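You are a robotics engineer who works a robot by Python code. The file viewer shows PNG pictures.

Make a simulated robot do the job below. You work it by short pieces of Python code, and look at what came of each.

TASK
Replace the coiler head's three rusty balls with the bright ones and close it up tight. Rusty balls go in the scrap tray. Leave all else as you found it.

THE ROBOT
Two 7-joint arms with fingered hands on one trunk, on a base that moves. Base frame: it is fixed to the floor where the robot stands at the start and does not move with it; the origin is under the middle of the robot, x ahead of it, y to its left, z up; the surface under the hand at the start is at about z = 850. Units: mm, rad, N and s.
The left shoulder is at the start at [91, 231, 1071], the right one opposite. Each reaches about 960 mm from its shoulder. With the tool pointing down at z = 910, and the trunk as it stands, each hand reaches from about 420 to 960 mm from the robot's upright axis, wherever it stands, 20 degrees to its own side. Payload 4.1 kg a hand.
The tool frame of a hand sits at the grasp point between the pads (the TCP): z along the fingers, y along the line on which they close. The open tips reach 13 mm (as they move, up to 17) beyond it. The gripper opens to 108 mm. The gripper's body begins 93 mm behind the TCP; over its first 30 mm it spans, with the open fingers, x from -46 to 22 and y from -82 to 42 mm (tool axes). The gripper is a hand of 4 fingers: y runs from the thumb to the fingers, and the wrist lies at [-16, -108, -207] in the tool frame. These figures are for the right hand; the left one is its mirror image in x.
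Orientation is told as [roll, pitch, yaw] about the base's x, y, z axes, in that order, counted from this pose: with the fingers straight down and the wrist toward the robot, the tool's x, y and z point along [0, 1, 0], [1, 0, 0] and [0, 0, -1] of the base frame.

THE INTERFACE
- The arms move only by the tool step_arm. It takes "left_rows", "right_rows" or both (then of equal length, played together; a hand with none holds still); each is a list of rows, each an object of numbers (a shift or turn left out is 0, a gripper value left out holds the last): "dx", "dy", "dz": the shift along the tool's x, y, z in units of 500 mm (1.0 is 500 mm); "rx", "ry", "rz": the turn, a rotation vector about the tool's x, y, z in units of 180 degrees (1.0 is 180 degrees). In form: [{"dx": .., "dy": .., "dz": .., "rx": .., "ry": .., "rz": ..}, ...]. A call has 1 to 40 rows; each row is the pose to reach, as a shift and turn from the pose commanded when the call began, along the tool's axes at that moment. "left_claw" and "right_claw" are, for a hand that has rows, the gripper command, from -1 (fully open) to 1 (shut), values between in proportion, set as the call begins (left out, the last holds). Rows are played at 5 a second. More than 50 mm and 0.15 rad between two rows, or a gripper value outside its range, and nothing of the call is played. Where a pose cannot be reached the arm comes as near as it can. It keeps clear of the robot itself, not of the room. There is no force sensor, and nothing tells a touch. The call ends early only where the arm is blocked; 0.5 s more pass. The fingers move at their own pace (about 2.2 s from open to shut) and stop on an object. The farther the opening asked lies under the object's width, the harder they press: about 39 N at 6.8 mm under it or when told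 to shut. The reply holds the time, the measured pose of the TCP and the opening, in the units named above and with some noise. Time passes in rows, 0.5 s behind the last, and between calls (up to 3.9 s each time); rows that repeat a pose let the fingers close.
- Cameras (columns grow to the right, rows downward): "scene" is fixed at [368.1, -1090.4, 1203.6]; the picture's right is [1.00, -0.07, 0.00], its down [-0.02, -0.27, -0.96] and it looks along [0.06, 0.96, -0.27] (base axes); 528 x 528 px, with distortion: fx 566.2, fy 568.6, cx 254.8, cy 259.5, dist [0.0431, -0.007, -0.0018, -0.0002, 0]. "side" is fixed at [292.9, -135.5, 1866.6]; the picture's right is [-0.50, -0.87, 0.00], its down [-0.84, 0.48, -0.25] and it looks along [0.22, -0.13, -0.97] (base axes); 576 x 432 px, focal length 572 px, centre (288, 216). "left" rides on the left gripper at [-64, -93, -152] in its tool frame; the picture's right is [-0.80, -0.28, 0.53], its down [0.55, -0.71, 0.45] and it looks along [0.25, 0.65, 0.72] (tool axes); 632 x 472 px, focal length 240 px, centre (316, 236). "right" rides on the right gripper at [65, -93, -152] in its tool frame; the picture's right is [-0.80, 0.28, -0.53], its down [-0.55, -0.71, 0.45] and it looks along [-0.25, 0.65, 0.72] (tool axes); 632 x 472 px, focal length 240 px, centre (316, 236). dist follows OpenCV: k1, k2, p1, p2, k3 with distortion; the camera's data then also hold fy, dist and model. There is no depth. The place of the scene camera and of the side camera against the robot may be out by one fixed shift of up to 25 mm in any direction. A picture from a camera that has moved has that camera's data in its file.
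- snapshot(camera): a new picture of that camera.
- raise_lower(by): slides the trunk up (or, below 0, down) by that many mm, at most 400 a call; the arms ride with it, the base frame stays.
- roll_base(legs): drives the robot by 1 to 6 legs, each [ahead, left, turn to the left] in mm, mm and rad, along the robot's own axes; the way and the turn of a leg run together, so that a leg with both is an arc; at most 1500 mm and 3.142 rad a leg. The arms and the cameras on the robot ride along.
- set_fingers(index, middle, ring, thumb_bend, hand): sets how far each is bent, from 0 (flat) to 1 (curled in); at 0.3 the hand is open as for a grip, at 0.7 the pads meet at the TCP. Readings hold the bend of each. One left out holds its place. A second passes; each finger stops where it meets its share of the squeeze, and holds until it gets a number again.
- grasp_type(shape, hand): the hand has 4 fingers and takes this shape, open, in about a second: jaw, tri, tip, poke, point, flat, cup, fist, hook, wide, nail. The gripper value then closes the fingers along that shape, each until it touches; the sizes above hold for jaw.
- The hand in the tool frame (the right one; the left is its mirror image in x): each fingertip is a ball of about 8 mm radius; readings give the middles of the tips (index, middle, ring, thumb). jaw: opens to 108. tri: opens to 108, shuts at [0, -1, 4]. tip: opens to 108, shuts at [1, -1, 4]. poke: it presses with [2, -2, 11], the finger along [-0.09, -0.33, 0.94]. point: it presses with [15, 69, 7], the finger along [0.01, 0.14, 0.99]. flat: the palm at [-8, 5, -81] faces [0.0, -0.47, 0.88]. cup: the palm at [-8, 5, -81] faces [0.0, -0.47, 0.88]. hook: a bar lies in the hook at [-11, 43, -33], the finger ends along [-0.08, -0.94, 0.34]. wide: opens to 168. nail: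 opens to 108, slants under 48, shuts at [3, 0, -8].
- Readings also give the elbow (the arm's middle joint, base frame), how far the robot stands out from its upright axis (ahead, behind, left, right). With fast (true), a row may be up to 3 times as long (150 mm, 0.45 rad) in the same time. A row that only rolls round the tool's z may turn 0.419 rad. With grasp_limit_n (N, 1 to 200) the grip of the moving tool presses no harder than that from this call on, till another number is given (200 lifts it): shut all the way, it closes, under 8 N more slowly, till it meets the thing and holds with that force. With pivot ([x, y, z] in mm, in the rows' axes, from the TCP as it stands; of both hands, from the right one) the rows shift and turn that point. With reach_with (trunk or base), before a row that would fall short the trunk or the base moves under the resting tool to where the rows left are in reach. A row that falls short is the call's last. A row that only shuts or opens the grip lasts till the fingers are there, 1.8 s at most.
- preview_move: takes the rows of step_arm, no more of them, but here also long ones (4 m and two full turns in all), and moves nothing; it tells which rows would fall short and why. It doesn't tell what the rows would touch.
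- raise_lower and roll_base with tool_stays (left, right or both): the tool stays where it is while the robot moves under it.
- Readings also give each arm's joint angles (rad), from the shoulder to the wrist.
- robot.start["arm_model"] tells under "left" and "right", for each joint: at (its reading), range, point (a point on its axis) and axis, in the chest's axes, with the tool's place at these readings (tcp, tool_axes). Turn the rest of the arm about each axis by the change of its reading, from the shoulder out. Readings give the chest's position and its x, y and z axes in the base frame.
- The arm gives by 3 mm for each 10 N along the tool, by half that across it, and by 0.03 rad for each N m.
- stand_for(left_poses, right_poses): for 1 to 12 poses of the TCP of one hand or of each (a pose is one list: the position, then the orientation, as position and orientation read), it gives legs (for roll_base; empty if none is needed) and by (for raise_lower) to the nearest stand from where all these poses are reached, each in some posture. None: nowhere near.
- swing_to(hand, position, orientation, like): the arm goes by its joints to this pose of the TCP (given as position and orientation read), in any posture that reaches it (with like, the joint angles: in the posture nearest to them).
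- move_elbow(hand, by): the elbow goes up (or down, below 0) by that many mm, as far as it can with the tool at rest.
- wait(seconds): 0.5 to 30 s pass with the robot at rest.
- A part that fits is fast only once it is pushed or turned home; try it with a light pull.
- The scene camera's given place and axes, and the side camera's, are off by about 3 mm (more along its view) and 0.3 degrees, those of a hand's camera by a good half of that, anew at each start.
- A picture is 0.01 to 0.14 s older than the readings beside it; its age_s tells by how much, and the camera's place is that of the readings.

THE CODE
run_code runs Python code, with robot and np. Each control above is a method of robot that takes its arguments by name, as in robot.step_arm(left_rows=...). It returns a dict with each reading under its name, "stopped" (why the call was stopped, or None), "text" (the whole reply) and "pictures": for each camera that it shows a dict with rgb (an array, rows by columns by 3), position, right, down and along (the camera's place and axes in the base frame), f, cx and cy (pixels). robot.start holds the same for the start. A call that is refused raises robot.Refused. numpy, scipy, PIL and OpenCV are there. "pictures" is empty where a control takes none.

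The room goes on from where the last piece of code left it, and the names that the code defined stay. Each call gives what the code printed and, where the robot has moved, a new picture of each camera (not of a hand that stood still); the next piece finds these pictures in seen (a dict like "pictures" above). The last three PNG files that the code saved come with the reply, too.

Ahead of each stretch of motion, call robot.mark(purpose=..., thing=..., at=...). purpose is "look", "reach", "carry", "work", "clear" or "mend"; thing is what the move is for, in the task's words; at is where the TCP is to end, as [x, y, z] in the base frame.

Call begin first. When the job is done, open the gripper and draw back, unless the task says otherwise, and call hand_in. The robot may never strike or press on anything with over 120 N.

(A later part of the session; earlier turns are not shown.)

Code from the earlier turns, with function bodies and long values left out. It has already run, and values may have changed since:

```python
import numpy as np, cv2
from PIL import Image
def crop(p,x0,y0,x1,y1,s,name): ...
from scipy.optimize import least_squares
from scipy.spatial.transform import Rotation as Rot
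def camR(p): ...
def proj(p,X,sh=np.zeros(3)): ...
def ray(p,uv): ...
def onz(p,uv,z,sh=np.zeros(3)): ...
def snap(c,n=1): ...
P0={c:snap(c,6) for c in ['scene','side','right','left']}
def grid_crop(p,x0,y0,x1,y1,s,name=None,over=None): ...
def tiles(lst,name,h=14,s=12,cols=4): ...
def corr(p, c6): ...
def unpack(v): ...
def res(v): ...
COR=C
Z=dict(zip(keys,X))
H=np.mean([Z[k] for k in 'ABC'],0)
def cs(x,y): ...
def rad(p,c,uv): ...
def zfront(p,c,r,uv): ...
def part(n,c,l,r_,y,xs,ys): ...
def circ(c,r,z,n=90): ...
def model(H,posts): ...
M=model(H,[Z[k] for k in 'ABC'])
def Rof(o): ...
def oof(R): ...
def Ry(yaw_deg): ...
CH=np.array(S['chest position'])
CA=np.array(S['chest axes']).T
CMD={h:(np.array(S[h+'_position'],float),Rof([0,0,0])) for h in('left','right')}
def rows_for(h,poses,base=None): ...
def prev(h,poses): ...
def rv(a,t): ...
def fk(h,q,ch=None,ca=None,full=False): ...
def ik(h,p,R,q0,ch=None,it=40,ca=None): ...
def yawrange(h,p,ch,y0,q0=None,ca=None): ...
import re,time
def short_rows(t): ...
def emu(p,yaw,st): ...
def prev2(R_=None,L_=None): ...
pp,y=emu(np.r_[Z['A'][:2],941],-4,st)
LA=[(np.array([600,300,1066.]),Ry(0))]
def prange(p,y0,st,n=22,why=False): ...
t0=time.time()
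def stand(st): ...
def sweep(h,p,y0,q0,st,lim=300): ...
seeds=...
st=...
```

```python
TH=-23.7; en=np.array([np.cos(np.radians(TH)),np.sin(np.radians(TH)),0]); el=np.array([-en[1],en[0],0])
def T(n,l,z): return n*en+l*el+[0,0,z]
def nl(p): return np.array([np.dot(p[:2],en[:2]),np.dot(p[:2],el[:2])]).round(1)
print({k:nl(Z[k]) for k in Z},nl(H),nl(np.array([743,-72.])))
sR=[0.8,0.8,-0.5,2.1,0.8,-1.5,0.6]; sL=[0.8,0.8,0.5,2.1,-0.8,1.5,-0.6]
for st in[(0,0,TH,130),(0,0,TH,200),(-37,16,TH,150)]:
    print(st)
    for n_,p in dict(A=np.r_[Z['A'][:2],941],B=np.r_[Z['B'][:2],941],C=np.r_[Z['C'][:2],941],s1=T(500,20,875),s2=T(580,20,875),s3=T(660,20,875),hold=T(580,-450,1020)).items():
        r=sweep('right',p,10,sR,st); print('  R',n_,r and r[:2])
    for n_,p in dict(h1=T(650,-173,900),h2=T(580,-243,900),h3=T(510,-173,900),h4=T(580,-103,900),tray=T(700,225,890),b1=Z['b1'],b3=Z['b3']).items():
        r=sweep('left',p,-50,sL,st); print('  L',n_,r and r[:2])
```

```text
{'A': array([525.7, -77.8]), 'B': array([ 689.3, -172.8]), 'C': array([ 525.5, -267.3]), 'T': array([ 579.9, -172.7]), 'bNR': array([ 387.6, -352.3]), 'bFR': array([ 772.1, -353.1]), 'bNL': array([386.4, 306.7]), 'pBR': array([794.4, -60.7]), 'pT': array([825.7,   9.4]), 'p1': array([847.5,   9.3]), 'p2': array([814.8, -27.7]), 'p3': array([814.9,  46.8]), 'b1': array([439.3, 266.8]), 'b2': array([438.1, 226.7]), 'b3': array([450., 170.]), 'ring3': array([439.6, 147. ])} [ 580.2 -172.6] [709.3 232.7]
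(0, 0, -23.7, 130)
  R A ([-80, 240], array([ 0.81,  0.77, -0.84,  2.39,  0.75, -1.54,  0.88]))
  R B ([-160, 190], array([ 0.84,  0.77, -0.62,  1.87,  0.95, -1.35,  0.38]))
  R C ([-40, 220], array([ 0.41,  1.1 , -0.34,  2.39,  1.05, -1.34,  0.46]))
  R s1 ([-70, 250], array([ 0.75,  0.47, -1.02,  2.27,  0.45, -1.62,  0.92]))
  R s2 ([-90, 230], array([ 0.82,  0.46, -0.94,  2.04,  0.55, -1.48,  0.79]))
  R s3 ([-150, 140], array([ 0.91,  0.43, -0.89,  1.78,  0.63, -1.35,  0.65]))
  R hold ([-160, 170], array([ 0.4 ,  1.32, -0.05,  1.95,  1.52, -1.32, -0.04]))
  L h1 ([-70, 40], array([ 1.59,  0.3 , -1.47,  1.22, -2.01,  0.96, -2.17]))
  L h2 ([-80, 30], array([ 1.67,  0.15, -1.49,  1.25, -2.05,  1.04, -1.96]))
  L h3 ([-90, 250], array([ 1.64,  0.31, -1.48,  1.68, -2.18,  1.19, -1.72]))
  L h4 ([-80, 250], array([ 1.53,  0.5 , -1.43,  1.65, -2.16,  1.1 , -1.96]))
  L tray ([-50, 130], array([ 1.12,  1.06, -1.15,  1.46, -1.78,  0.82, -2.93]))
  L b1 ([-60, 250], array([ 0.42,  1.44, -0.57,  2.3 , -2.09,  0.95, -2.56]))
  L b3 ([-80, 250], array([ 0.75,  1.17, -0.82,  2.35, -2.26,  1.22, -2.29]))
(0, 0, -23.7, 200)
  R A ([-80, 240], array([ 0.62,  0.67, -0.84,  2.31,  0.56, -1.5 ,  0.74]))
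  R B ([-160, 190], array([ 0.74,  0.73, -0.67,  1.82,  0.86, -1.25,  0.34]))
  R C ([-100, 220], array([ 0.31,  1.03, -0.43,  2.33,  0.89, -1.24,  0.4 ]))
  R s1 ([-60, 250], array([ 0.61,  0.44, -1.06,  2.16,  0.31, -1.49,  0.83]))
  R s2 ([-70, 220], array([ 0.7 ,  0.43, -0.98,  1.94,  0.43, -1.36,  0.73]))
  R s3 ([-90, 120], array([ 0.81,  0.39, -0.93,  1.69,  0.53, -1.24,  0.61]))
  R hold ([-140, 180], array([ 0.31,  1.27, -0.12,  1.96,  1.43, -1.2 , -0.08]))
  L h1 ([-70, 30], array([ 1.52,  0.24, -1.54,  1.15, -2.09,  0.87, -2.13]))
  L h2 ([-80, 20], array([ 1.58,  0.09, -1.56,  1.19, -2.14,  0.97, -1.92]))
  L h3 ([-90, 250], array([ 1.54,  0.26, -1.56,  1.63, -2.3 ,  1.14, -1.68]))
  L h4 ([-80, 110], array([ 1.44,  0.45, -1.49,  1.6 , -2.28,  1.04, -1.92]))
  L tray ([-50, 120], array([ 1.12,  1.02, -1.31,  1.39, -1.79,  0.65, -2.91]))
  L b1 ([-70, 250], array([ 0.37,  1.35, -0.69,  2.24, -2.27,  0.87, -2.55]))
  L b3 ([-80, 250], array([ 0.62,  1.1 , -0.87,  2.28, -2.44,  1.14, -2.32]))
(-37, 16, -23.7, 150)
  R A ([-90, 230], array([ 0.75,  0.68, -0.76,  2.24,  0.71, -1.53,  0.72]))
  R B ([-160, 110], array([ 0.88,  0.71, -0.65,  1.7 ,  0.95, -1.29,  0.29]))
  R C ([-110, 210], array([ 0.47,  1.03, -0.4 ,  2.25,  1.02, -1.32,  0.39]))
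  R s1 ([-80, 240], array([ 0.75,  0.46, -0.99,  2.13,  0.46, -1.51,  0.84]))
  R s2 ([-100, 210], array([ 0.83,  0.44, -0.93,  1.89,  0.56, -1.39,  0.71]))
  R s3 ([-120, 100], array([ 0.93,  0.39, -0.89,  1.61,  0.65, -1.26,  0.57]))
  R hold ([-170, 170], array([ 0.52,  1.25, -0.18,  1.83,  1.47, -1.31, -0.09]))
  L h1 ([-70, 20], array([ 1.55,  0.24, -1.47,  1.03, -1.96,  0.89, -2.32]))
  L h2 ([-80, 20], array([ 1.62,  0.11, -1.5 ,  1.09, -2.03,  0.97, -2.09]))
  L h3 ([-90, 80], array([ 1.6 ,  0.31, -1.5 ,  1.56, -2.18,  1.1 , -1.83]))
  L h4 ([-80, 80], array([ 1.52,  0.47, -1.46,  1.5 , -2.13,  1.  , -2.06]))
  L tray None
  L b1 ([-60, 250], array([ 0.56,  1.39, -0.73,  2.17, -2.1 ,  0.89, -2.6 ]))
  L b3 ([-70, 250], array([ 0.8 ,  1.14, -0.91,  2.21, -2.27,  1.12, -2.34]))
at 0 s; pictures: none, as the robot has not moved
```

```python
def show(r,hs=('left','right')):
    print('t',r.get('t'),'stopped',r['stopped'])
    for h in hs:
        if h+'_position' in r:
            print(h,r[h+'_position'],np.degrees(r[h+'_orientation']).round(1),'w',r[h+'_gripper_width'],r[h+'_shape'],'bend',r[h+'_bend'],'q',r[h+'_joint angles'],'\n   tips',r[h+'_fingertips'],'elbow',r[h+'_elbow'])
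robot.mark(purpose='reach',thing='knurled nuts of the coiler head',at=[368,-566,1085])
r=robot.raise_lower(by=180,tool_stays='both'); show(r)
if not r['stopped']:
    r=robot.roll_base(legs=[[0,0,float(np.radians(TH))]],tool_stays='both'); show(r)
print(r['text'])
```

```text
t 3.2 stopped None
left [671.7, -56.4, 1065.9] [0.1 0.1 0. ] w 107.7 jaw bend [0.3, 0.3, 0.3, 0.3] q [1.689, 0.55, -1.349, 1.428, -2.0, 1.346, -1.848] 
   tips [[-8.9, 61.2, 3.7], [10.7, 61.5, 3.8], [27.9, 62.0, 0.7], [7.6, -61.3, 1.6]] elbow [467.9, 277.5, 1313.9]
right [368.0, -565.5, 1085.2] [ 0.2  0.1 -0.1] w 107.4 jaw bend [0.3, 0.3, 0.3, 0.3] q [-0.4, 1.108, 0.922, 2.349, 1.379, -1.595, 0.311] 
   tips [[8.2, 61.1, 3.6], [-10.4, 62.2, 3.7], [-27.8, 61.8, -0.6], [-7.8, -61.7, 1.6]] elbow [-17.7, -588.4, 1083.0]
t 7.1 stopped None
left [670.6, -62.2, 1068.0] [-0.2 -0.1 -0.7] w 107.7 jaw bend [0.3, 0.3, 0.3, 0.3] q [1.587, 1.134, -1.379, 1.831, -1.995, 1.429, -1.648] 
   tips [[-8.9, 61.2, 3.7], [10.7, 61.5, 3.8], [27.9, 62.0, 0.7], [7.6, -61.3, 1.6]] elbow [536.6, 287.5, 1330.0]
right [361.3, -569.4, 1084.5] [-0.2  0.3 -0.9] w 107.4 jaw bend [0.3, 0.3, 0.3, 0.3] q [0.475, 1.318, -0.143, 2.224, 1.321, -1.361, 0.442] 
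   tips [[8.2, 61.1, 3.6], [-10.4, 62.2, 3.7], [-27.8, 61.8, -0.6], [-7.8, -61.7, 1.6]] elbow [-61.7, -627.5, 1155.6]
t: 7.1
left_position: [670.6, -62.2, 1068.0]
left_orientation: [-0.003, -0.001, -0.012]
left_gripper_width: 107.7
left_shape: jaw
left_bend: [0.3, 0.3, 0.3, 0.3]
left_fingertips: [[-8.9, 61.2, 3.7], [10.7, 61.5, 3.8], [27.9, 62.0, 0.7], [7.6, -61.3, 1.6]]
left_joint angles: [1.587, 1.134, -1.379, 1.831, -1.995, 1.429, -1.648]
left_elbow: [536.6, 287.5, 1330.0]
right_position: [361.3, -569.4, 1084.5]
right_orientation: [-0.003, 0.006, -0.015]
right_gripper_width: 107.4
right_shape: jaw
right_bend: [0.3, 0.3, 0.3, 0.3]
right_fingertips: [[8.2, 61.1, 3.6], [-10.4, 62.2, 3.7], [-27.8, 61.8, -0.6], [-7.8, -61.7, 1.6]]
right_joint angles: [0.475, 1.318, -0.143, 2.224, 1.321, -1.361, 0.442]
right_elbow: [-61.7, -627.5, 1155.6]
trunk travel left (down, up): [-727.0, 213.0]
robot x, y, heading: [-1.4, -2.4, -0.425]
stands out: [712.0, 289.0, 556.0, 679.0]
chest position: [3.4, -2.7, 1220.3]
chest axes: [[0.9118, -0.4105, -0.0038], [0.4105, 0.9118, 0.0008], [0.0032, -0.0023, 1.0]]
at 7 s; pictures: scene, right, left, side
```

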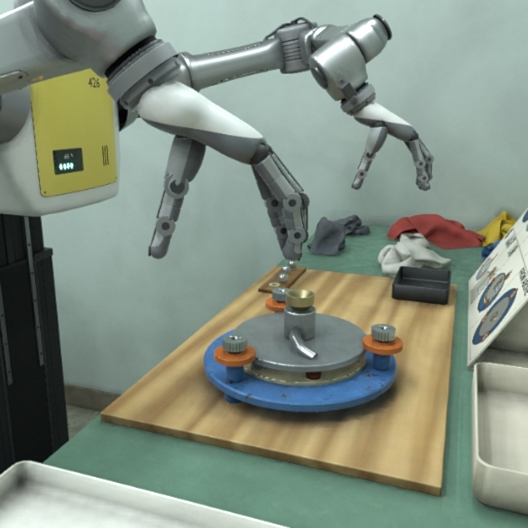

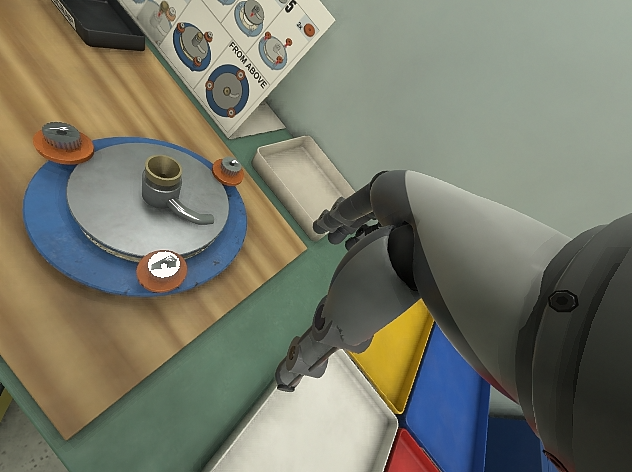

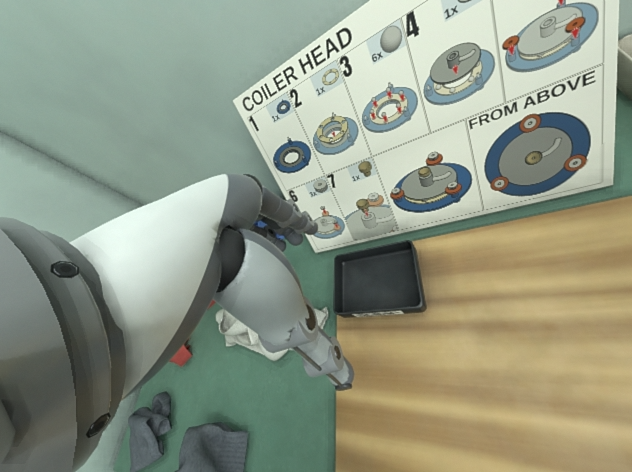

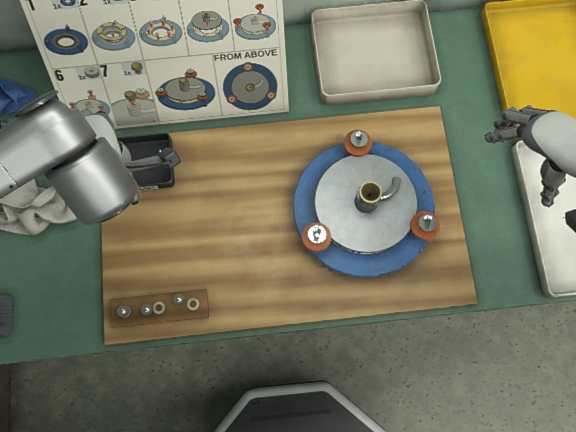

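```python
LAST=r
def get_cmd(h):
    tips=np.array(LAST[h+'_fingertips']); A=[];B=[]
    rng=np.random.default_rng(1)
    for d in [(0,0,0),(700.3,0,0),(-700.1,0,0),(0,700.4,0),(0,-700.2,0),(0,0,-700.6),(0,0,300.3)]:
        d=np.array(d,float)
        t=robot.preview_move(**{h+'_rows':[dict(dx=d[0]/500,dy=d[1]/500,dz=d[2]/500)]})['text']
        m=re.search(h+r' fingertips at the last pose.*?: (\[\[.*?\]\])',t); B+=eval(m.group(1)); A+=list(tips+d)
    A=np.array(A);B=np.array(B); Rm,_=Rot.align_vectors(B-B.mean(0),A-A.mean(0)); Rm=Rm.as_matrix(); p=B.mean(0)-Rm@A.mean(0)
    return p,Rm,np.abs(A@Rm.T+p-B).max()
for h in('left','right'):
    p,R,e=get_cmd(h); print(h,p.round(2),oof(R).round(4),e,LAST[h+'_position'],LAST[h+'_orientation']); CMD[h]=(p,R)
def prange(p,y0,n=20,h='right',via=()):
    out=[]
    for sg in(-1,1):
        L=list(via)+[(p+[0,0,60],Ry(y0)),(p,Ry(y0))]; m=len(L); L+=[(p,Ry(y0+sg*15*i)) for i in range(1,n+1)]
        t=prev(h,L); sr=short_rows(t)
        if sr and sr[0]<=m: return t[:200]
        out.append((y0+sg*15*((sr[0]-m-1) if sr else n),re.search(r'\(row \d+: (.*?);',t).group(1)[:40] if sr else ''))
    return out
for k in 'CBA': print(k,prange(np.r_[Z[k][:2],941],0))
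```

```text
left [ 670.32  -61.88 1068.24] [-0.0047  0.0001 -0.0121] 1.0047874646711534 [670.6, -62.2, 1068.0] [-0.003, -0.001, -0.012]
right [ 361.   -567.64 1086.01] [-0.0029  0.0048 -0.0146] 0.9338571741005808 [361.3, -569.4, 1084.5] [-0.003, 0.006, -0.015]
C [(-105, 'joint 6, 7 at its end (1 is at the shoul'), (165, 'joint 6, 7 at its end (1 is at the shoul')]
B [(-165, 'joint 3, 7 at its end (1 is at the shoul'), (165, 'joint 3, 7 at its end (1 is at the shoul')]
A [(-90, 'joint 6, 7 at its end (1 is at the shoul'), (165, 'joint 6, 7 at its end (1 is at the shoul')]
at 7 s; pictures: scene, side
```

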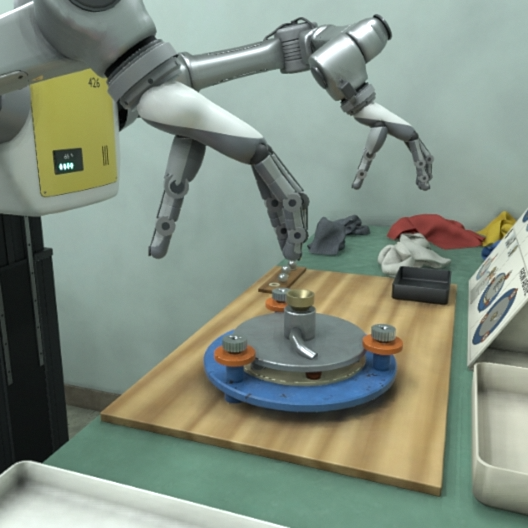

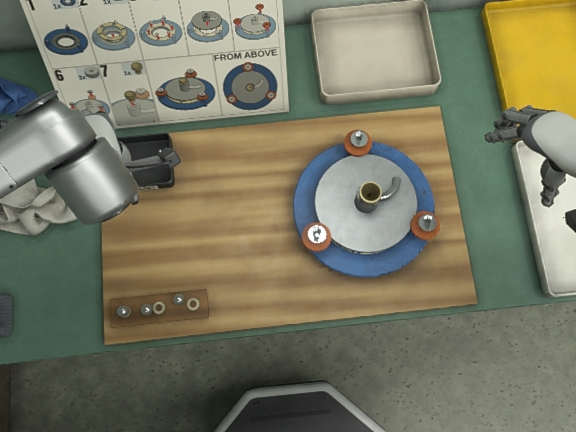

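```python
YAW={'left':np.degrees(oof(CMD['left'][1])[2]),'right':np.degrees(oof(CMD['right'][1])[2])}
def clawv(w): return float(np.clip(1-2*w/108,-1,1))
def plan(h,wps,v=40,w=0.135,blend=30,endv=0.35):
    # wps: list of (pos,yaw_deg); smooth path from the commanded pose with rounded corners
    p0,Rc=CMD[h]; tilt0=Rot.from_matrix(Rc@Ry(YAW[h]).T).as_rotvec()
    K=v/np.degrees(w)
    W=[np.r_[p0,YAW[h]*K]]+[np.r_[np.array(p,float),y*K] for p,y in wps]
    D=[W[0]]
    for i in range(1,len(W)-1):
        a,b,c=W[i-1],W[i],W[i+1]; la,lc=np.linalg.norm(b-a),np.linalg.norm(c-b)
        if la<1e-6 or lc<1e-6: continue
        s=b+(a-b)*min(blend/la,.5); e=b+(c-b)*min(blend/lc,.5)
        D+=[(1-t)**2*s+2*t*(1-t)*b+t*t*e for t in np.linspace(0,1,12)]
    D.append(W[-1]); D=np.array(D); dd=np.diff(D,axis=0)
    seg=np.maximum(np.linalg.norm(dd[:,:3],axis=1),np.abs(dd[:,3]))+1e-9; cum=np.r_[0,np.cumsum(seg)]; L=cum[-1]
    n=1
    while True:
        prof=np.ones(n)
        if n>=3: prof[0]=.6; prof[-1]=endv; prof[-2]=min(prof[-2],(1+endv)/2+.05)
        if n==2: prof[-1]=.6
        if L*prof.max()/prof.sum()<=v: break
        n+=1
    ss=np.cumsum(prof)/prof.sum()*L; out=[]
    for i,s_ in enumerate(ss):
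        x=np.array([np.interp(s_,cum,D[:,j]) for j in range(4)]); y=x[3]/K
        out.append((x[:3],Rot.from_rotvec(tilt0*max(0,1-2*(i+1)/n)).as_matrix()@Ry(y),y))
    return out
LOG=[]
def play(L=None,R=None,lc=None,rc=None,check=True,**kw):
    global LAST
    n=max(len(L or []),len(R or [])); D={}
    if L: D['left']=L+[L[-1]]*(n-len(L))
    if R: D['right']=R+[R[-1]]*(n-len(R))
    assert n<=40,n
    a={h+'_rows':rows_for(h,[(p,Rm) for p,Rm,y in P_]) for h,P_ in D.items()}
    if check:
        t=robot.preview_move(**a)['text']
        if 'fall short' in t and short_rows(t): raise RuntimeError(t)
    if lc is not None: a['left_claw']=lc
    if rc is not None: a['right_claw']=rc
    r=robot.step_arm(**a,**kw); LAST=r
    for h,P_ in D.items():
        CMD[h]=(P_[-1][0].copy(),P_[-1][1].copy()); YAW[h]=P_[-1][2]
        e=np.array(r[h+'_position'])-CMD[h][0]; er=Rot.from_matrix(Rof(r[h+'_orientation'])@CMD[h][1].T).as_rotvec()
        print(h,'t',r['t'],'pos',r[h+'_position'],'yaw',round(YAW[h],1),'err',e.round(1),np.degrees(er).round(2),'w',r[h+'_gripper_width'],'bend',r[h+'_bend'],'STOP' if r['stopped'] else '',r['stopped'] or '')
        LOG.append((h,CMD[h][0].copy(),YAW[h],{k:v for k,v in r.items() if k!='pictures'}))
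    if r['stopped']: raise RuntimeError('stopped: '+r['text'])
    return r
def go(h,wps,claw=None,hold=0,v=40,w=0.135,blend=30,**kw):
    P_=plan(h,wps,v,w,blend); P_+=[P_[-1]]*hold
    return play(L=P_,lc=claw,**kw) if h=='left' else play(R=P_,rc=claw,**kw)
robot.mark(purpose='reach',thing='knurled nut (near right)',at=[374,-456,941])
LAST=robot.grasp_type(shape='tri',hand='right'); show(LAST,['right'])
C_=Z['C'][:2]
r=go('right',[(np.r_[C_,1020],-55),(np.r_[C_,975],-70)],claw=clawv(52)); show(r,['right'])
```

```text
t 8.0 stopped None
right [361.3, -569.3, 1084.5] [-0.2  0.3 -0.9] w 105.3 tri bend [0.3, 0.3, 0.93, 0.31] q [0.475, 1.318, -0.143, 2.224, 1.321, -1.36, 0.442] 
   tips [[9.8, 60.0, 3.9], [-10.4, 62.2, 3.7], [-26.9, -8.0, -56.7], [-7.8, -61.7, 1.6]] elbow [-61.7, -627.5, 1155.6]
right t 11.4 pos [373.2, -455.6, 976.4] yaw -70.0 err [-0.6  0.3  1.4] [0.2  0.13 0.21] w 52.1 bend [0.51, 0.51, 0.95, 0.5]  
t 11.4 stopped None
right [373.2, -455.6, 976.4] [ -0.1   0.2 -69.8] w 52.1 tri bend [0.51, 0.51, 0.95, 0.5] q [0.937, 1.075, -1.093, 2.449, 0.784, -2.019, 2.187] 
   tips [[8.8, 36.0, 4.0], [-10.8, 34.1, 4.6], [-27.4, -7.4, -59.0], [-3.1, -33.8, 3.1]] elbow [84.8, -609.9, 1151.5]
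at 11 s; pictures: scene, right, side
```

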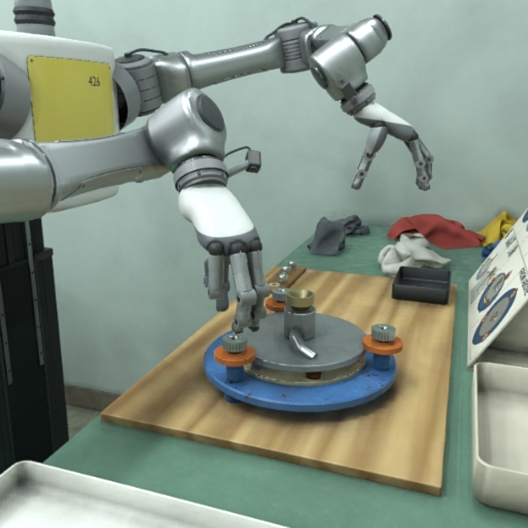

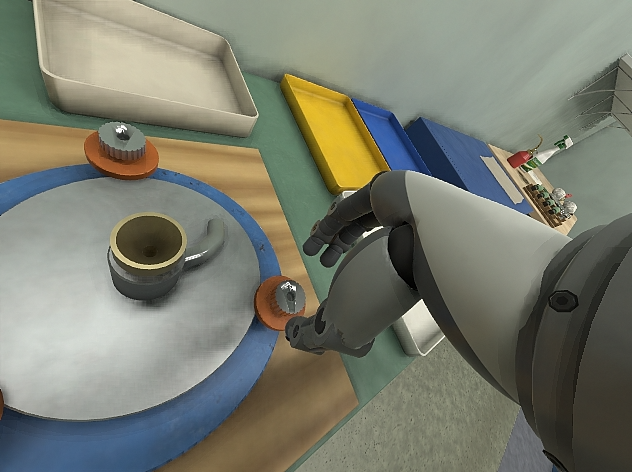

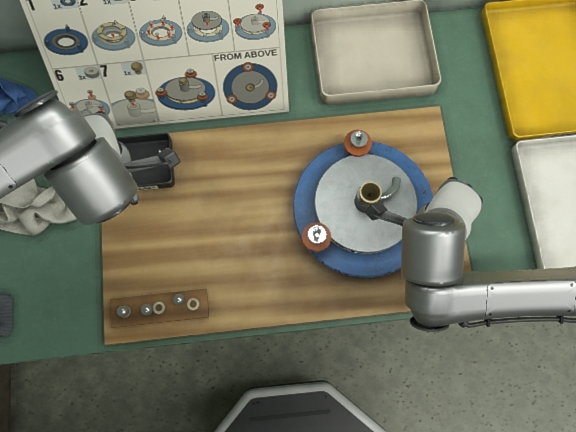

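```python
from scipy.ndimage import map_coordinates, gaussian_filter
def cam(p,name): return corr(p,COR[name])
V=[('right',P0['right']),('side',P0['side']),('scene',P0['scene'])]
v2=snap('right',3); 
q=cam(v2,'right')
grid_crop(q,0,100,360,440,4,'a.png',[(proj(q,x),c) for x,c in M])
tipsW=CMD['right'][0]
Rm=Rof(r['right_orientation']); tw=np.array(r['right_fingertips'])@Rm.T+r['right_position']
def sph(q,c,rad,n=40):
    d=c-q['position']; d/=np.linalg.norm(d); a=np.cross(d,[0,0,1.]); a/=np.linalg.norm(a); b=np.cross(d,a); t=np.linspace(0,6.283,n)
    return c+rad*(np.cos(t)[:,None]*a+np.sin(t)[:,None]*b)
grid_crop(q,240,200,380,370,8,'b.png',[(proj(q,x),c) for x,c in M]+[(proj(q,sph(q,c,8)),(0,255,0)) for c in tw])
```

```text
at 11 s; pictures: a.png, b.png
```

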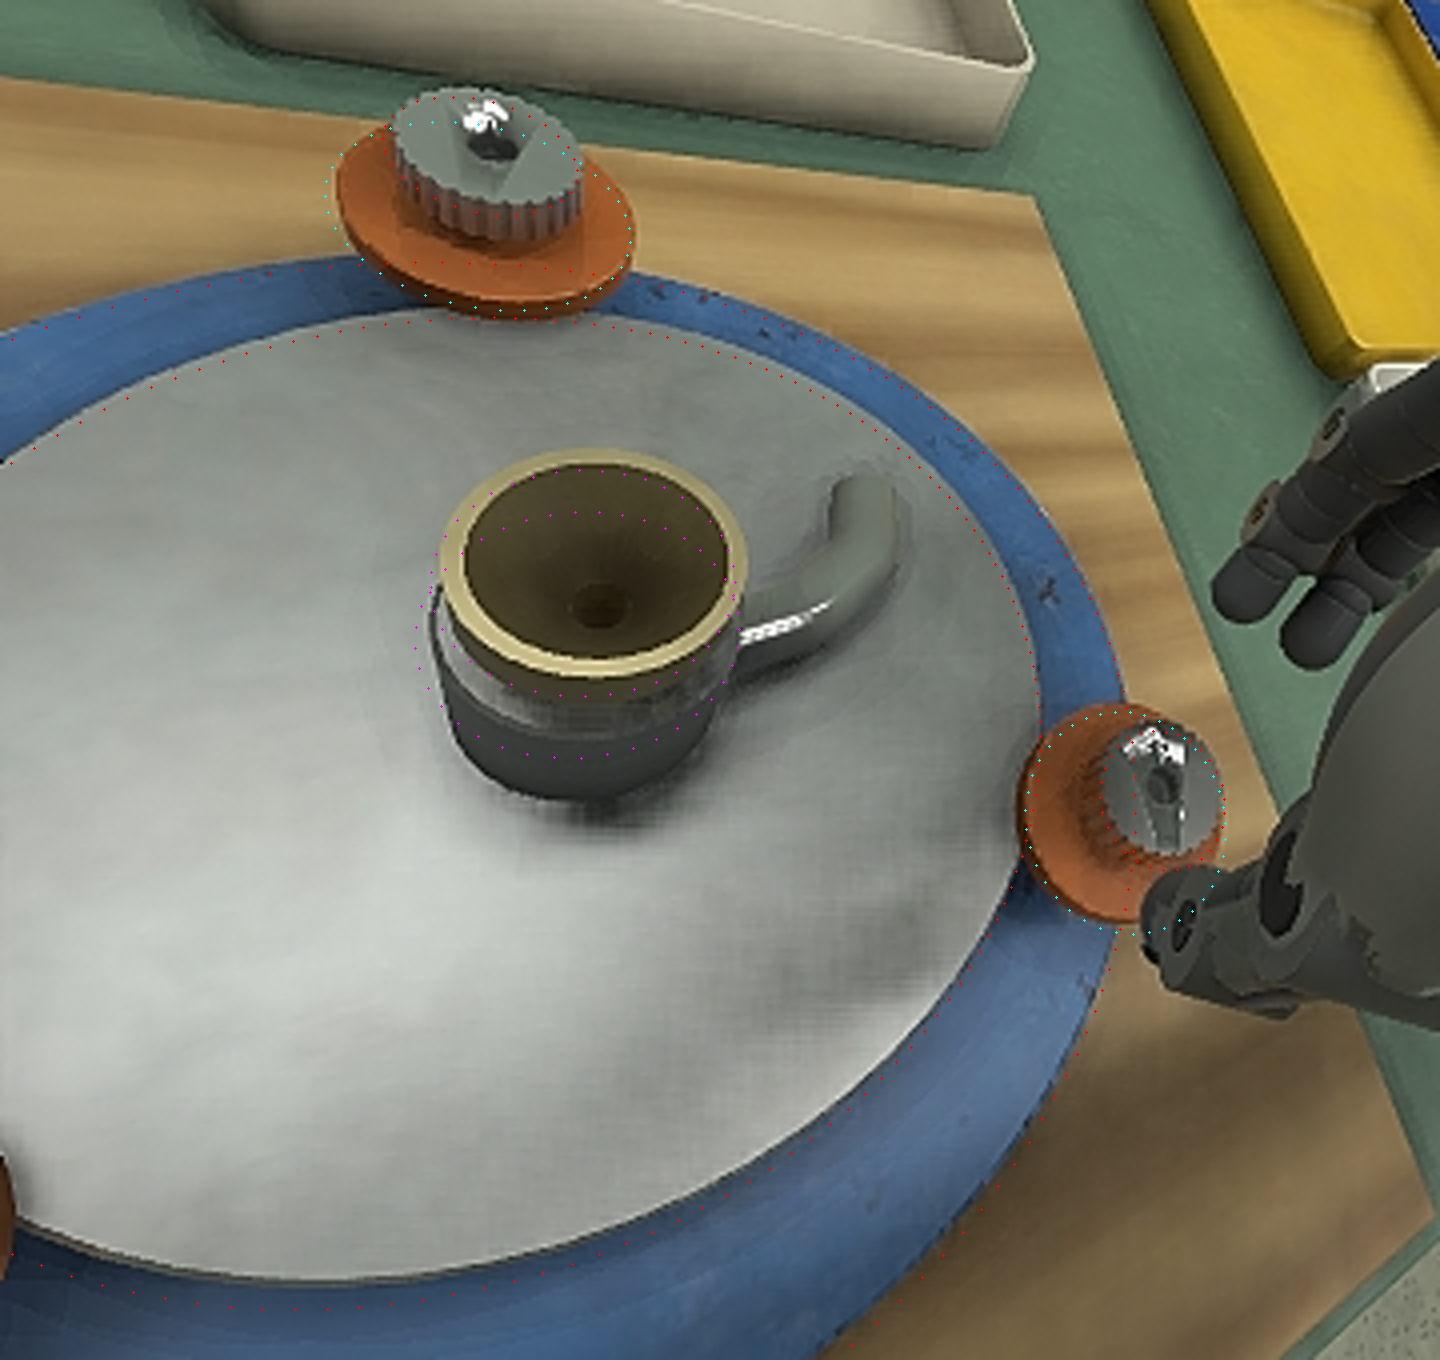

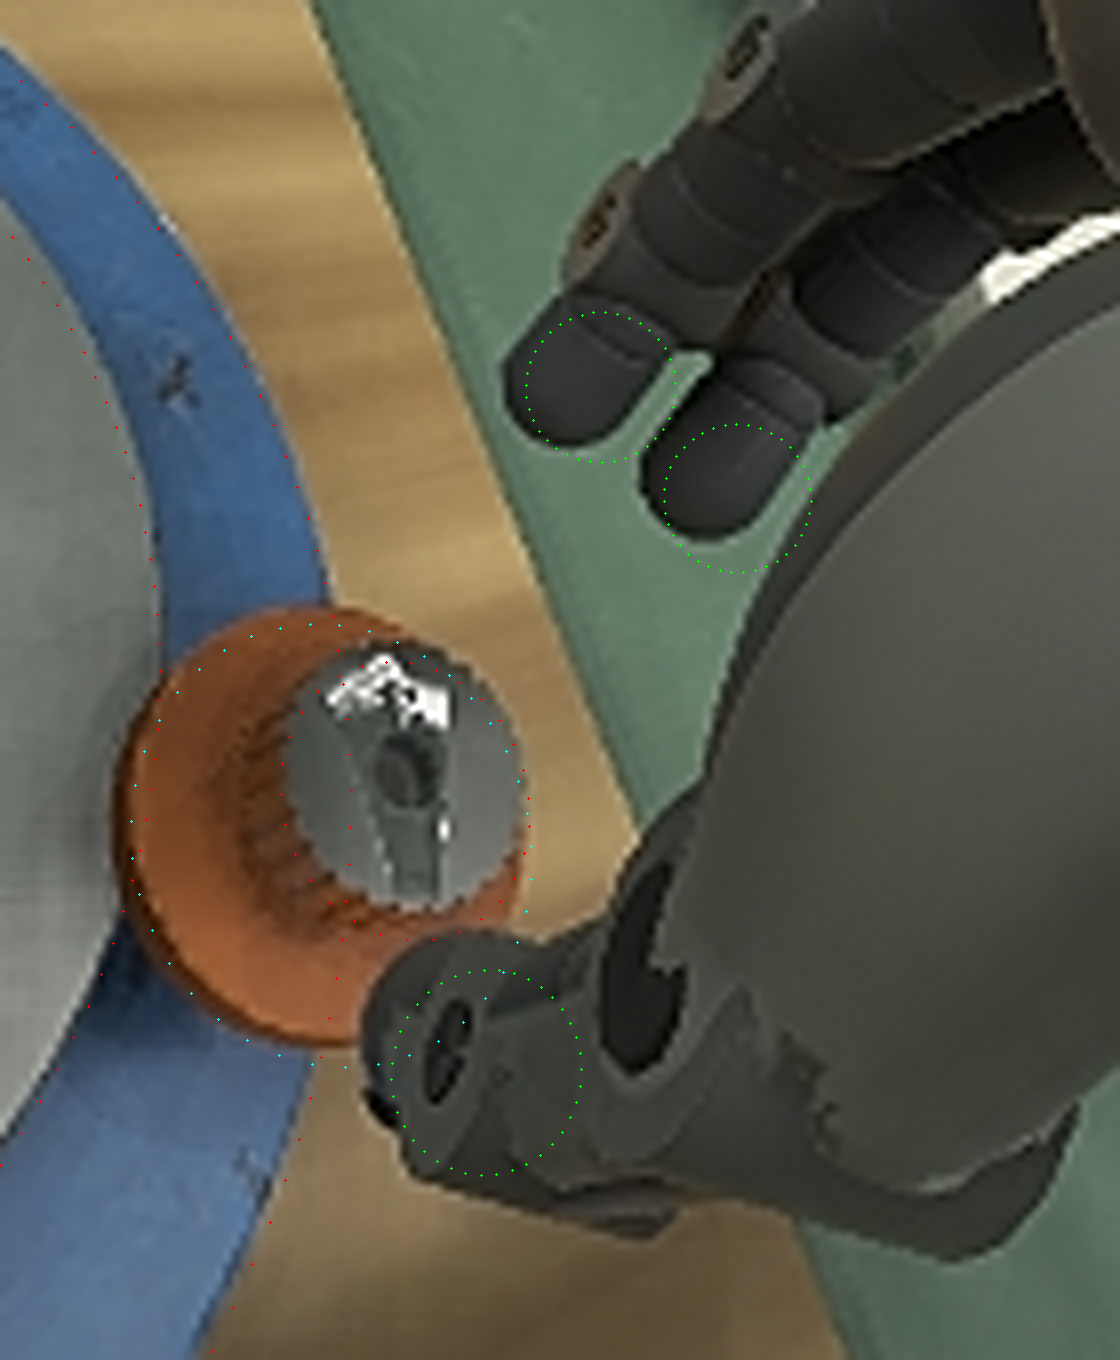

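```python
GEO=dict(cx=H[0],cy=H[1],phi=np.radians(-23.8),Rp=109.2,rb=128,zb1=883.5,zb0=875,rp=89,zp1=913.7,zp0=905,rd=25,zd1=922.6,zd0=915,rn=15,zn1=939.4,zn0=927.7,rt=18,zt1=971.5,zt0=960,rh=21,zh1=952)
ANG=dict(A=120,B=0,C=-120)
def post(k,G=None):
    G=G or GEO; a=G['phi']+np.radians(ANG[k]); return np.array([G['cx']+G['Rp']*np.cos(a),G['cy']+G['Rp']*np.sin(a)])
def cyls(G,parts):
    c=np.array([G['cx'],G['cy']]); D={'base':(c,G['rb'],G['zb0'],G['zb1']),'plate':(c,G['rp'],G['zp0'],G['zp1']),'hub':(c,G['rh'],G['zp1'],G['zh1']),'trumpet':(c,G['rt'],G['zt0'],G['zt1'])}
    for k in 'ABC':
        D['disc'+k]=(post(k,G),G['rd'],G['zd0'],G['zd1']); D['nut'+k]=(post(k,G),G['rn'],G['zn0'],G['zn1']); D['post'+k]=(post(k,G),10.5,G['zb1'],G['zd0'])
    return {k:v for k,v in D.items() if k in parts}
ALL=['base','plate','hub','trumpet']+[a+k for a in('disc','nut','post') for k in 'ABC']
def occluded(o,X,cy,m=1.5):
    c,r_,z0,z1=cy; d=X-o; occ=np.zeros(len(X),bool)
    for z in np.linspace(z0,z1,max(2,int((z1-z0)/3))):
        t=(z-o[2])/d[:,2]; pp=o[:2]+t[:,None]*d[:,:2]
        occ|=(t<0.995)&(np.linalg.norm(pp-c,axis=1)<r_+m)
    return occ
def labim(p):
    if 'lab' not in p: p['lab']=cv2.cvtColor(p['rgb'].astype(np.float32)/255,cv2.COLOR_RGB2Lab)*np.array([.6,1,1],np.float32)
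    return p['lab']
def handmask(name,uv):
    u,v=uv[:,0],uv[:,1]
    if name=='left': u=632-u
    if name in('left','right'):
        poly=np.array([[632,200],[420,160],[365,165],[330,200],[296,240],[300,262],[318,275],[316,305],[283,312],[270,345],[270,395],[300,398],[345,362],[400,345],[520,420],[540,472],[632,472]],np.float32)
        return np.array([cv2.pointPolygonTest(poly,(float(a),float(b)),False)>=0 for a,b in zip(u,v)])
    return np.zeros(len(uv),bool)
def edge_search(p,uv,nrm,k=3.,thr=1.5):
    lab=labim(p); s=np.arange(-k-1,k+1.01,.25); xy=uv[:,None,:]+s[None,:,None]*nrm[:,None,:]; tan=np.c_[-nrm[:,1],nrm[:,0]]
    pr=0
    for o in(-.7,0,.7):
        w=xy+o*tan[:,None,:]
        pr=pr+np.stack([map_coordinates(lab[...,c],[w[...,1]-.5,w[...,0]-.5],order=1,mode='nearest') for c in range(3)],-1)/3
    g=np.linalg.norm(gaussian_filter(pr,(0,2.,0),order=(0,1,0),mode='nearest'),axis=-1)*4
    gw=g*np.exp(-.5*(s/(1.3*k))**2); gw[:,:4]=0; gw[:,-4:]=0; i=gw.argmax(1); n=np.arange(len(uv))
    a,b,c=g[n,i-1],g[n,i],g[n,i+1]; off=s[i]+.25*np.clip(.5*(a-c)/(a-2*b+c-1e-9),-1,1)
    ok=(b>thr)&(i>4)&(i<len(s)-5)
    return uv+off[:,None]*nrm,ok
def sil_pts(q,name,CY,use,k,mask=None):
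    out=[]; o=q['position']; Hh,Ww=q['rgb'].shape[:2]
    for nm in use:
        c,r_,z0,z1=CY[nm]; n=int(np.clip(r_*1.2,36,120)); t=np.linspace(0,2*np.pi,n,endpoint=False); u=np.c_[np.cos(t),np.sin(t)]
        face=((o[:2]-(c+r_*u))*u).sum(1)>0
        top=~face; X=np.c_[c+r_*u,np.where(top,z1,z0)]
        uv=proj(q,X); X2=np.c_[c+r_*np.c_[np.cos(t+.01),np.sin(t+.01)],X[:,2]]; tg=proj(q,X2)-uv; tg/=np.linalg.norm(tg,axis=1)[:,None]; nr=np.c_[tg[:,1],-tg[:,0]]
        ok=(uv[:,0]>6)&(uv[:,0]<Ww-6)&(uv[:,1]>6)&(uv[:,1]<Hh-6)&((X-o)@q['along']>20)
        if nm in('plate','trumpet') : ok&=top
        for n2,cy in CY.items():
            if n2!=nm: ok&=~occluded(o,X,cy)
        ok&=~(handmask(name,uv) if mask is None else mask(uv))
        if ok.sum()<4: continue
        e,g=edge_search(q,uv[ok],nr[ok],k)
        out.append((nm,t[ok][g],top[ok][g],e[g],nr[ok][g]))
    return out
def sil_res(q,CY,E):
    r=[]
    for nm,t,top,e,nr in E:
        c,r_,z0,z1=CY[nm]; X=np.c_[c[0]+r_*np.cos(t),c[1]+r_*np.sin(t),np.where(top,z1,z0)]
        r.append(((proj(q,X)-e)*nr).sum(1))
    return np.concatenate(r) if r else np.zeros(0)
VIEWS=[dict(name='right',p=P0['right'],parts=ALL),dict(name='side',p=P0['side'],parts=ALL),dict(name='scene',p=P0['scene'],parts=ALL),dict(name='right',p=v2,parts=ALL)]
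FITP=['base','plate','trumpet']+[a+k for a in('disc','nut') for k in 'ABC']
def bundle(views,ks=(6,3,2,1.5),verbose=True):
    global GEO,COR
    gk=[k for k in GEO if k not in('zp0','zt0','rh','zh1')]; names=sorted({v['name'] for v in views}); hv=[i for i,v in enumerate(views) if v['name'] in('left','right')]
    x=np.r_[[GEO[k] for k in gk],np.concatenate([COR[n] for n in names]),np.concatenate([views[i].get('d',np.zeros(6)) for i in hv])]; g0=dict(GEO)
    def un(x):
        G=dict(GEO); G.update(zip(gk,x[:len(gk)])); C={n:x[len(gk)+6*i:len(gk)+6*i+6] for i,n in enumerate(names)}; o=len(gk)+6*len(names)
        D={i:x[o+6*j:o+6*j+6] for j,i in enumerate(hv)}; 
        return G,C,D,[corr(v['p'],C[v['name']]+D.get(i,0)) for i,v in enumerate(views)]
    for k in ks:
        G,C,D,Qs=un(x)
        for v,q in zip(views,Qs): labim(v['p']); q['lab']=v['p']['lab']
        E=[sil_pts(q,v['name'],cyls(G,v['parts']),[n for n in FITP if n in v['parts'] and n not in v.get('skip',())],k if v['name'] in('left','right') else min(k,2),v.get('mask')) for v,q in zip(views,Qs)]
        def res(x):
            G,C,D,Qs=un(x); r=np.concatenate([sil_res(q,cyls(G,v['parts']),e) for v,q,e in zip(views,Qs,E)])/0.5
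            r=np.sign(r)*np.sqrt(np.log1p(r*r))*.6
            pr=[C[n]/np.array([1.2,1.2,2,.002,.002,.002]) if n in('left','right') else C[n]/np.array([15,15,15,.005,.005,.005]) for n in names]
            pr+=[D[i]/np.array([.35,.35,.35,.0012,.0012,.0012]) for i in hv]
            return np.r_[r,np.concatenate(pr),[(G[k]-g0[k])/10 for k in gk]]
        s=least_squares(res,x,x_scale='jac',max_nfev=12); x=s.x
    G,C,D,Qs=un(x); GEO=G; COR.update(C)
    for i in hv: views[i]['d']=D[i]
    sd=np.sqrt(np.diag(np.linalg.inv(s.jac.T@s.jac)))
    if verbose:
        print({k:(round(float(G[k]),2 if k!='phi' else 4),round(float(e),2)) for k,e in zip(gk,sd)})
        for n in names: print(n,C[n][:3].round(2),C[n][3:].round(4))
        for i,(v,q,e) in enumerate(zip(views,Qs,E)):
            rr=sil_res(q,cyls(G,v['parts']),e); print(i,v['name'],len(rr),'med',np.median(np.abs(rr)).round(2),(D[i][:3].round(1),D[i][3:].round(4)) if i in D else '')
        print({k:post(k).round(2) for k in 'ABC'})
    return Qs,E
t0=time.time(); Qs,E=bundle(VIEWS); print(time.time()-t0)
def overlay(q,parts=ALL,G=None):
    return [(proj(q,circ(c,r_,z1,int(np.clip(r_*1.5,30,160)))),(255,0,0)) for n,(c,r_,z0,z1) in cyls(G or GEO,parts).items() if not n.startswith('post')]
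grid_crop(Qs[3],0,100,360,440,4,'a.png',overlay(Qs[3])+[(e[3],(0,255,0)) for e in E[3]])
grid_crop(Qs[3],240,200,380,370,8,'b.png',overlay(Qs[3])+[(proj(Qs[3],sph(Qs[3],c,8)),(0,255,0)) for c in tw])
```

```text
{'cx': (461.8, 0.6), 'cy': (-393.31, 0.82), 'phi': (-0.4147, 0.0), 'Rp': (109.59, 0.51), 'rb': (128.64, 0.58), 'zb1': (882.93, 1.66), 'zb0': (874.74, 1.68), 'rp': (89.58, 0.43), 'zp1': (913.04, 1.59), 'rd': (24.89, 0.15), 'zd1': (921.5, 1.57), 'zd0': (914.7, 1.58), 'rn': (14.85, 0.13), 'zn1': (939.04, 1.53), 'zn0': (927.95, 1.55), 'rt': (15.8, 0.19), 'zt1': (972.13, 1.51)}
right [0.98 1.14 0.6 ] [-0.0007  0.0031 -0.0005]
scene [-10.02 -11.55  -6.9 ] [ 0.0013 -0.0027 -0.0015]
side [ -0.38   5.95 -16.91] [ 0.0035  0.0013 -0.002 ]
0 right 366 med 0.12 (array([0. , 0.1, 0.2]), array([-0.0002,  0.0009,  0.0005]))
1 side 383 med 0.17 
2 scene 293 med 0.13 
3 right 252 med 0.11 (array([ 0.1,  0. , -0.2]), array([-0.    ,  0.0003, -0.0007]))
{'A': array([ 449.89, -284.37]), 'B': array([ 562.1 , -437.47]), 'C': array([ 373.4, -458.1])}
13.764753103256226
at 11 s; pictures: a.png, b.png
```

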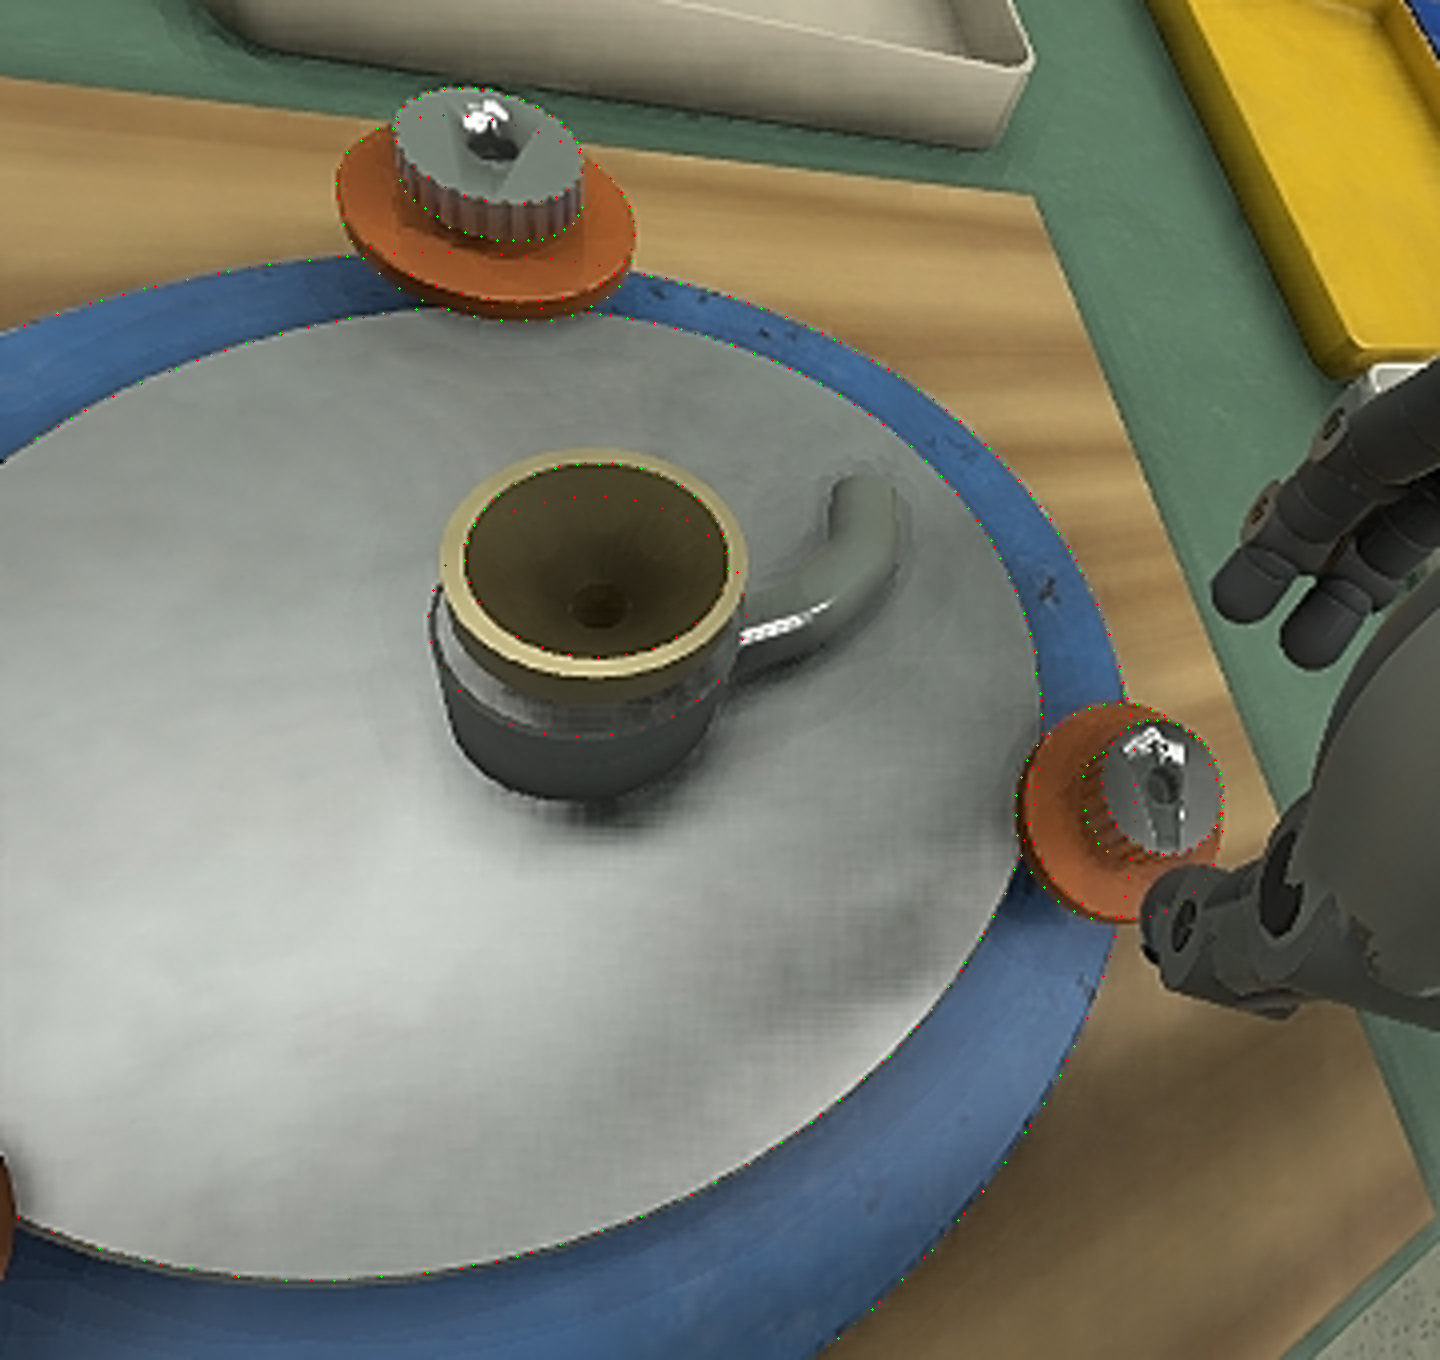

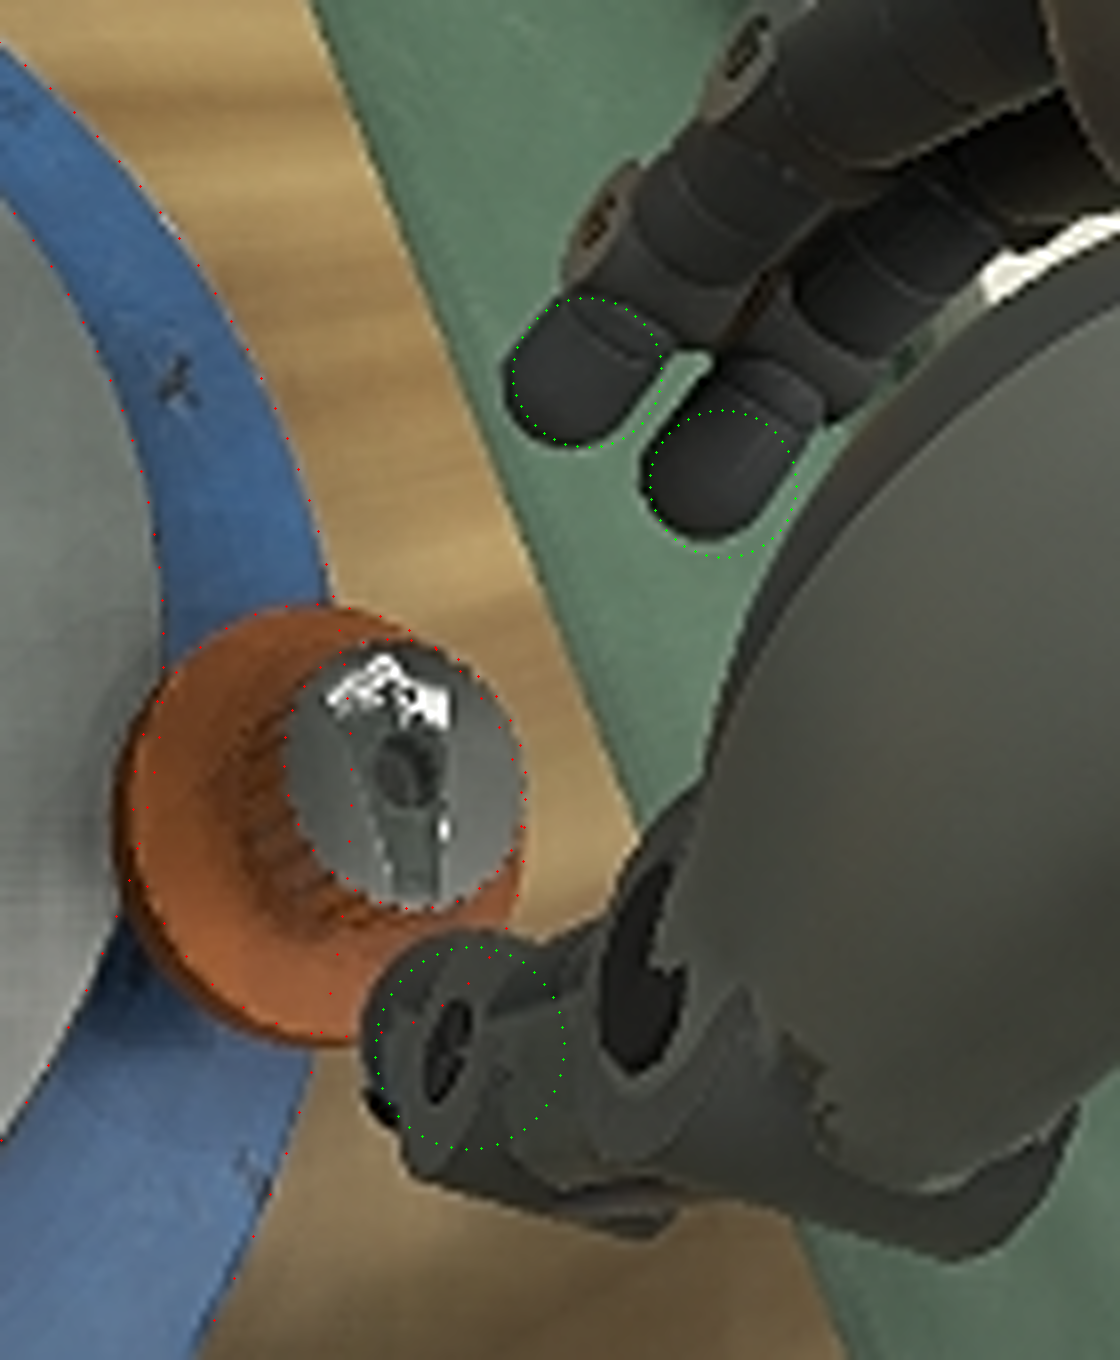

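```python
C_=post('C')
r=go('right',[(np.r_[C_,955],-60),(np.r_[C_,937.3],-60)],v=20,blend=10)
v3=snap('right',2)
r=go('right',[(np.r_[C_,937.3],-60)],claw=1.0); show(r,['right'])
v4=snap('right',2); s4=snap('scene',3)
a=grid_crop(cam(v3,'right'),250,210,370,370,6,None,overlay(cam(v3,'right'))); b=grid_crop(cam(v4,'right'),250,210,370,370,6,None,overlay(cam(v4,'right')))
Image.fromarray(np.hstack([a,b])).save('a.png')
grid_crop(cam(s4,'scene'),190,290,290,390,9,'b.png')
```

```text
right t 12.5 pos [373.7, -458.0, 936.2] yaw -60.0 err [ 0.3  0.1 -1.1] [-0.11  0.2  -0.22] w 52.1 bend [0.51, 0.51, 0.95, 0.5]  
right t 14.2 pos [373.5, -458.1, 935.8] yaw -60.0 err [ 0.1  0.  -1.5] [-0.11  0.2  -0.22] w 22.9 bend [0.64, 0.65, 0.96, 0.59]  
t 14.2 stopped None
right [373.5, -458.1, 935.8] [ -0.2   0.  -60.2] w 22.9 tri bend [0.64, 0.65, 0.96, 0.59] q [0.929, 1.136, -1.234, 2.442, 0.642, -1.817, 2.073] 
   tips [[11.1, 16.3, 3.8], [-10.0, 15.0, 3.5], [-26.9, -7.1, -61.2], [-0.8, -20.4, 2.1]] elbow [70.1, -621.3, 1151.1]
at 14 s; pictures: scene, right, side, a.png, b.png
```

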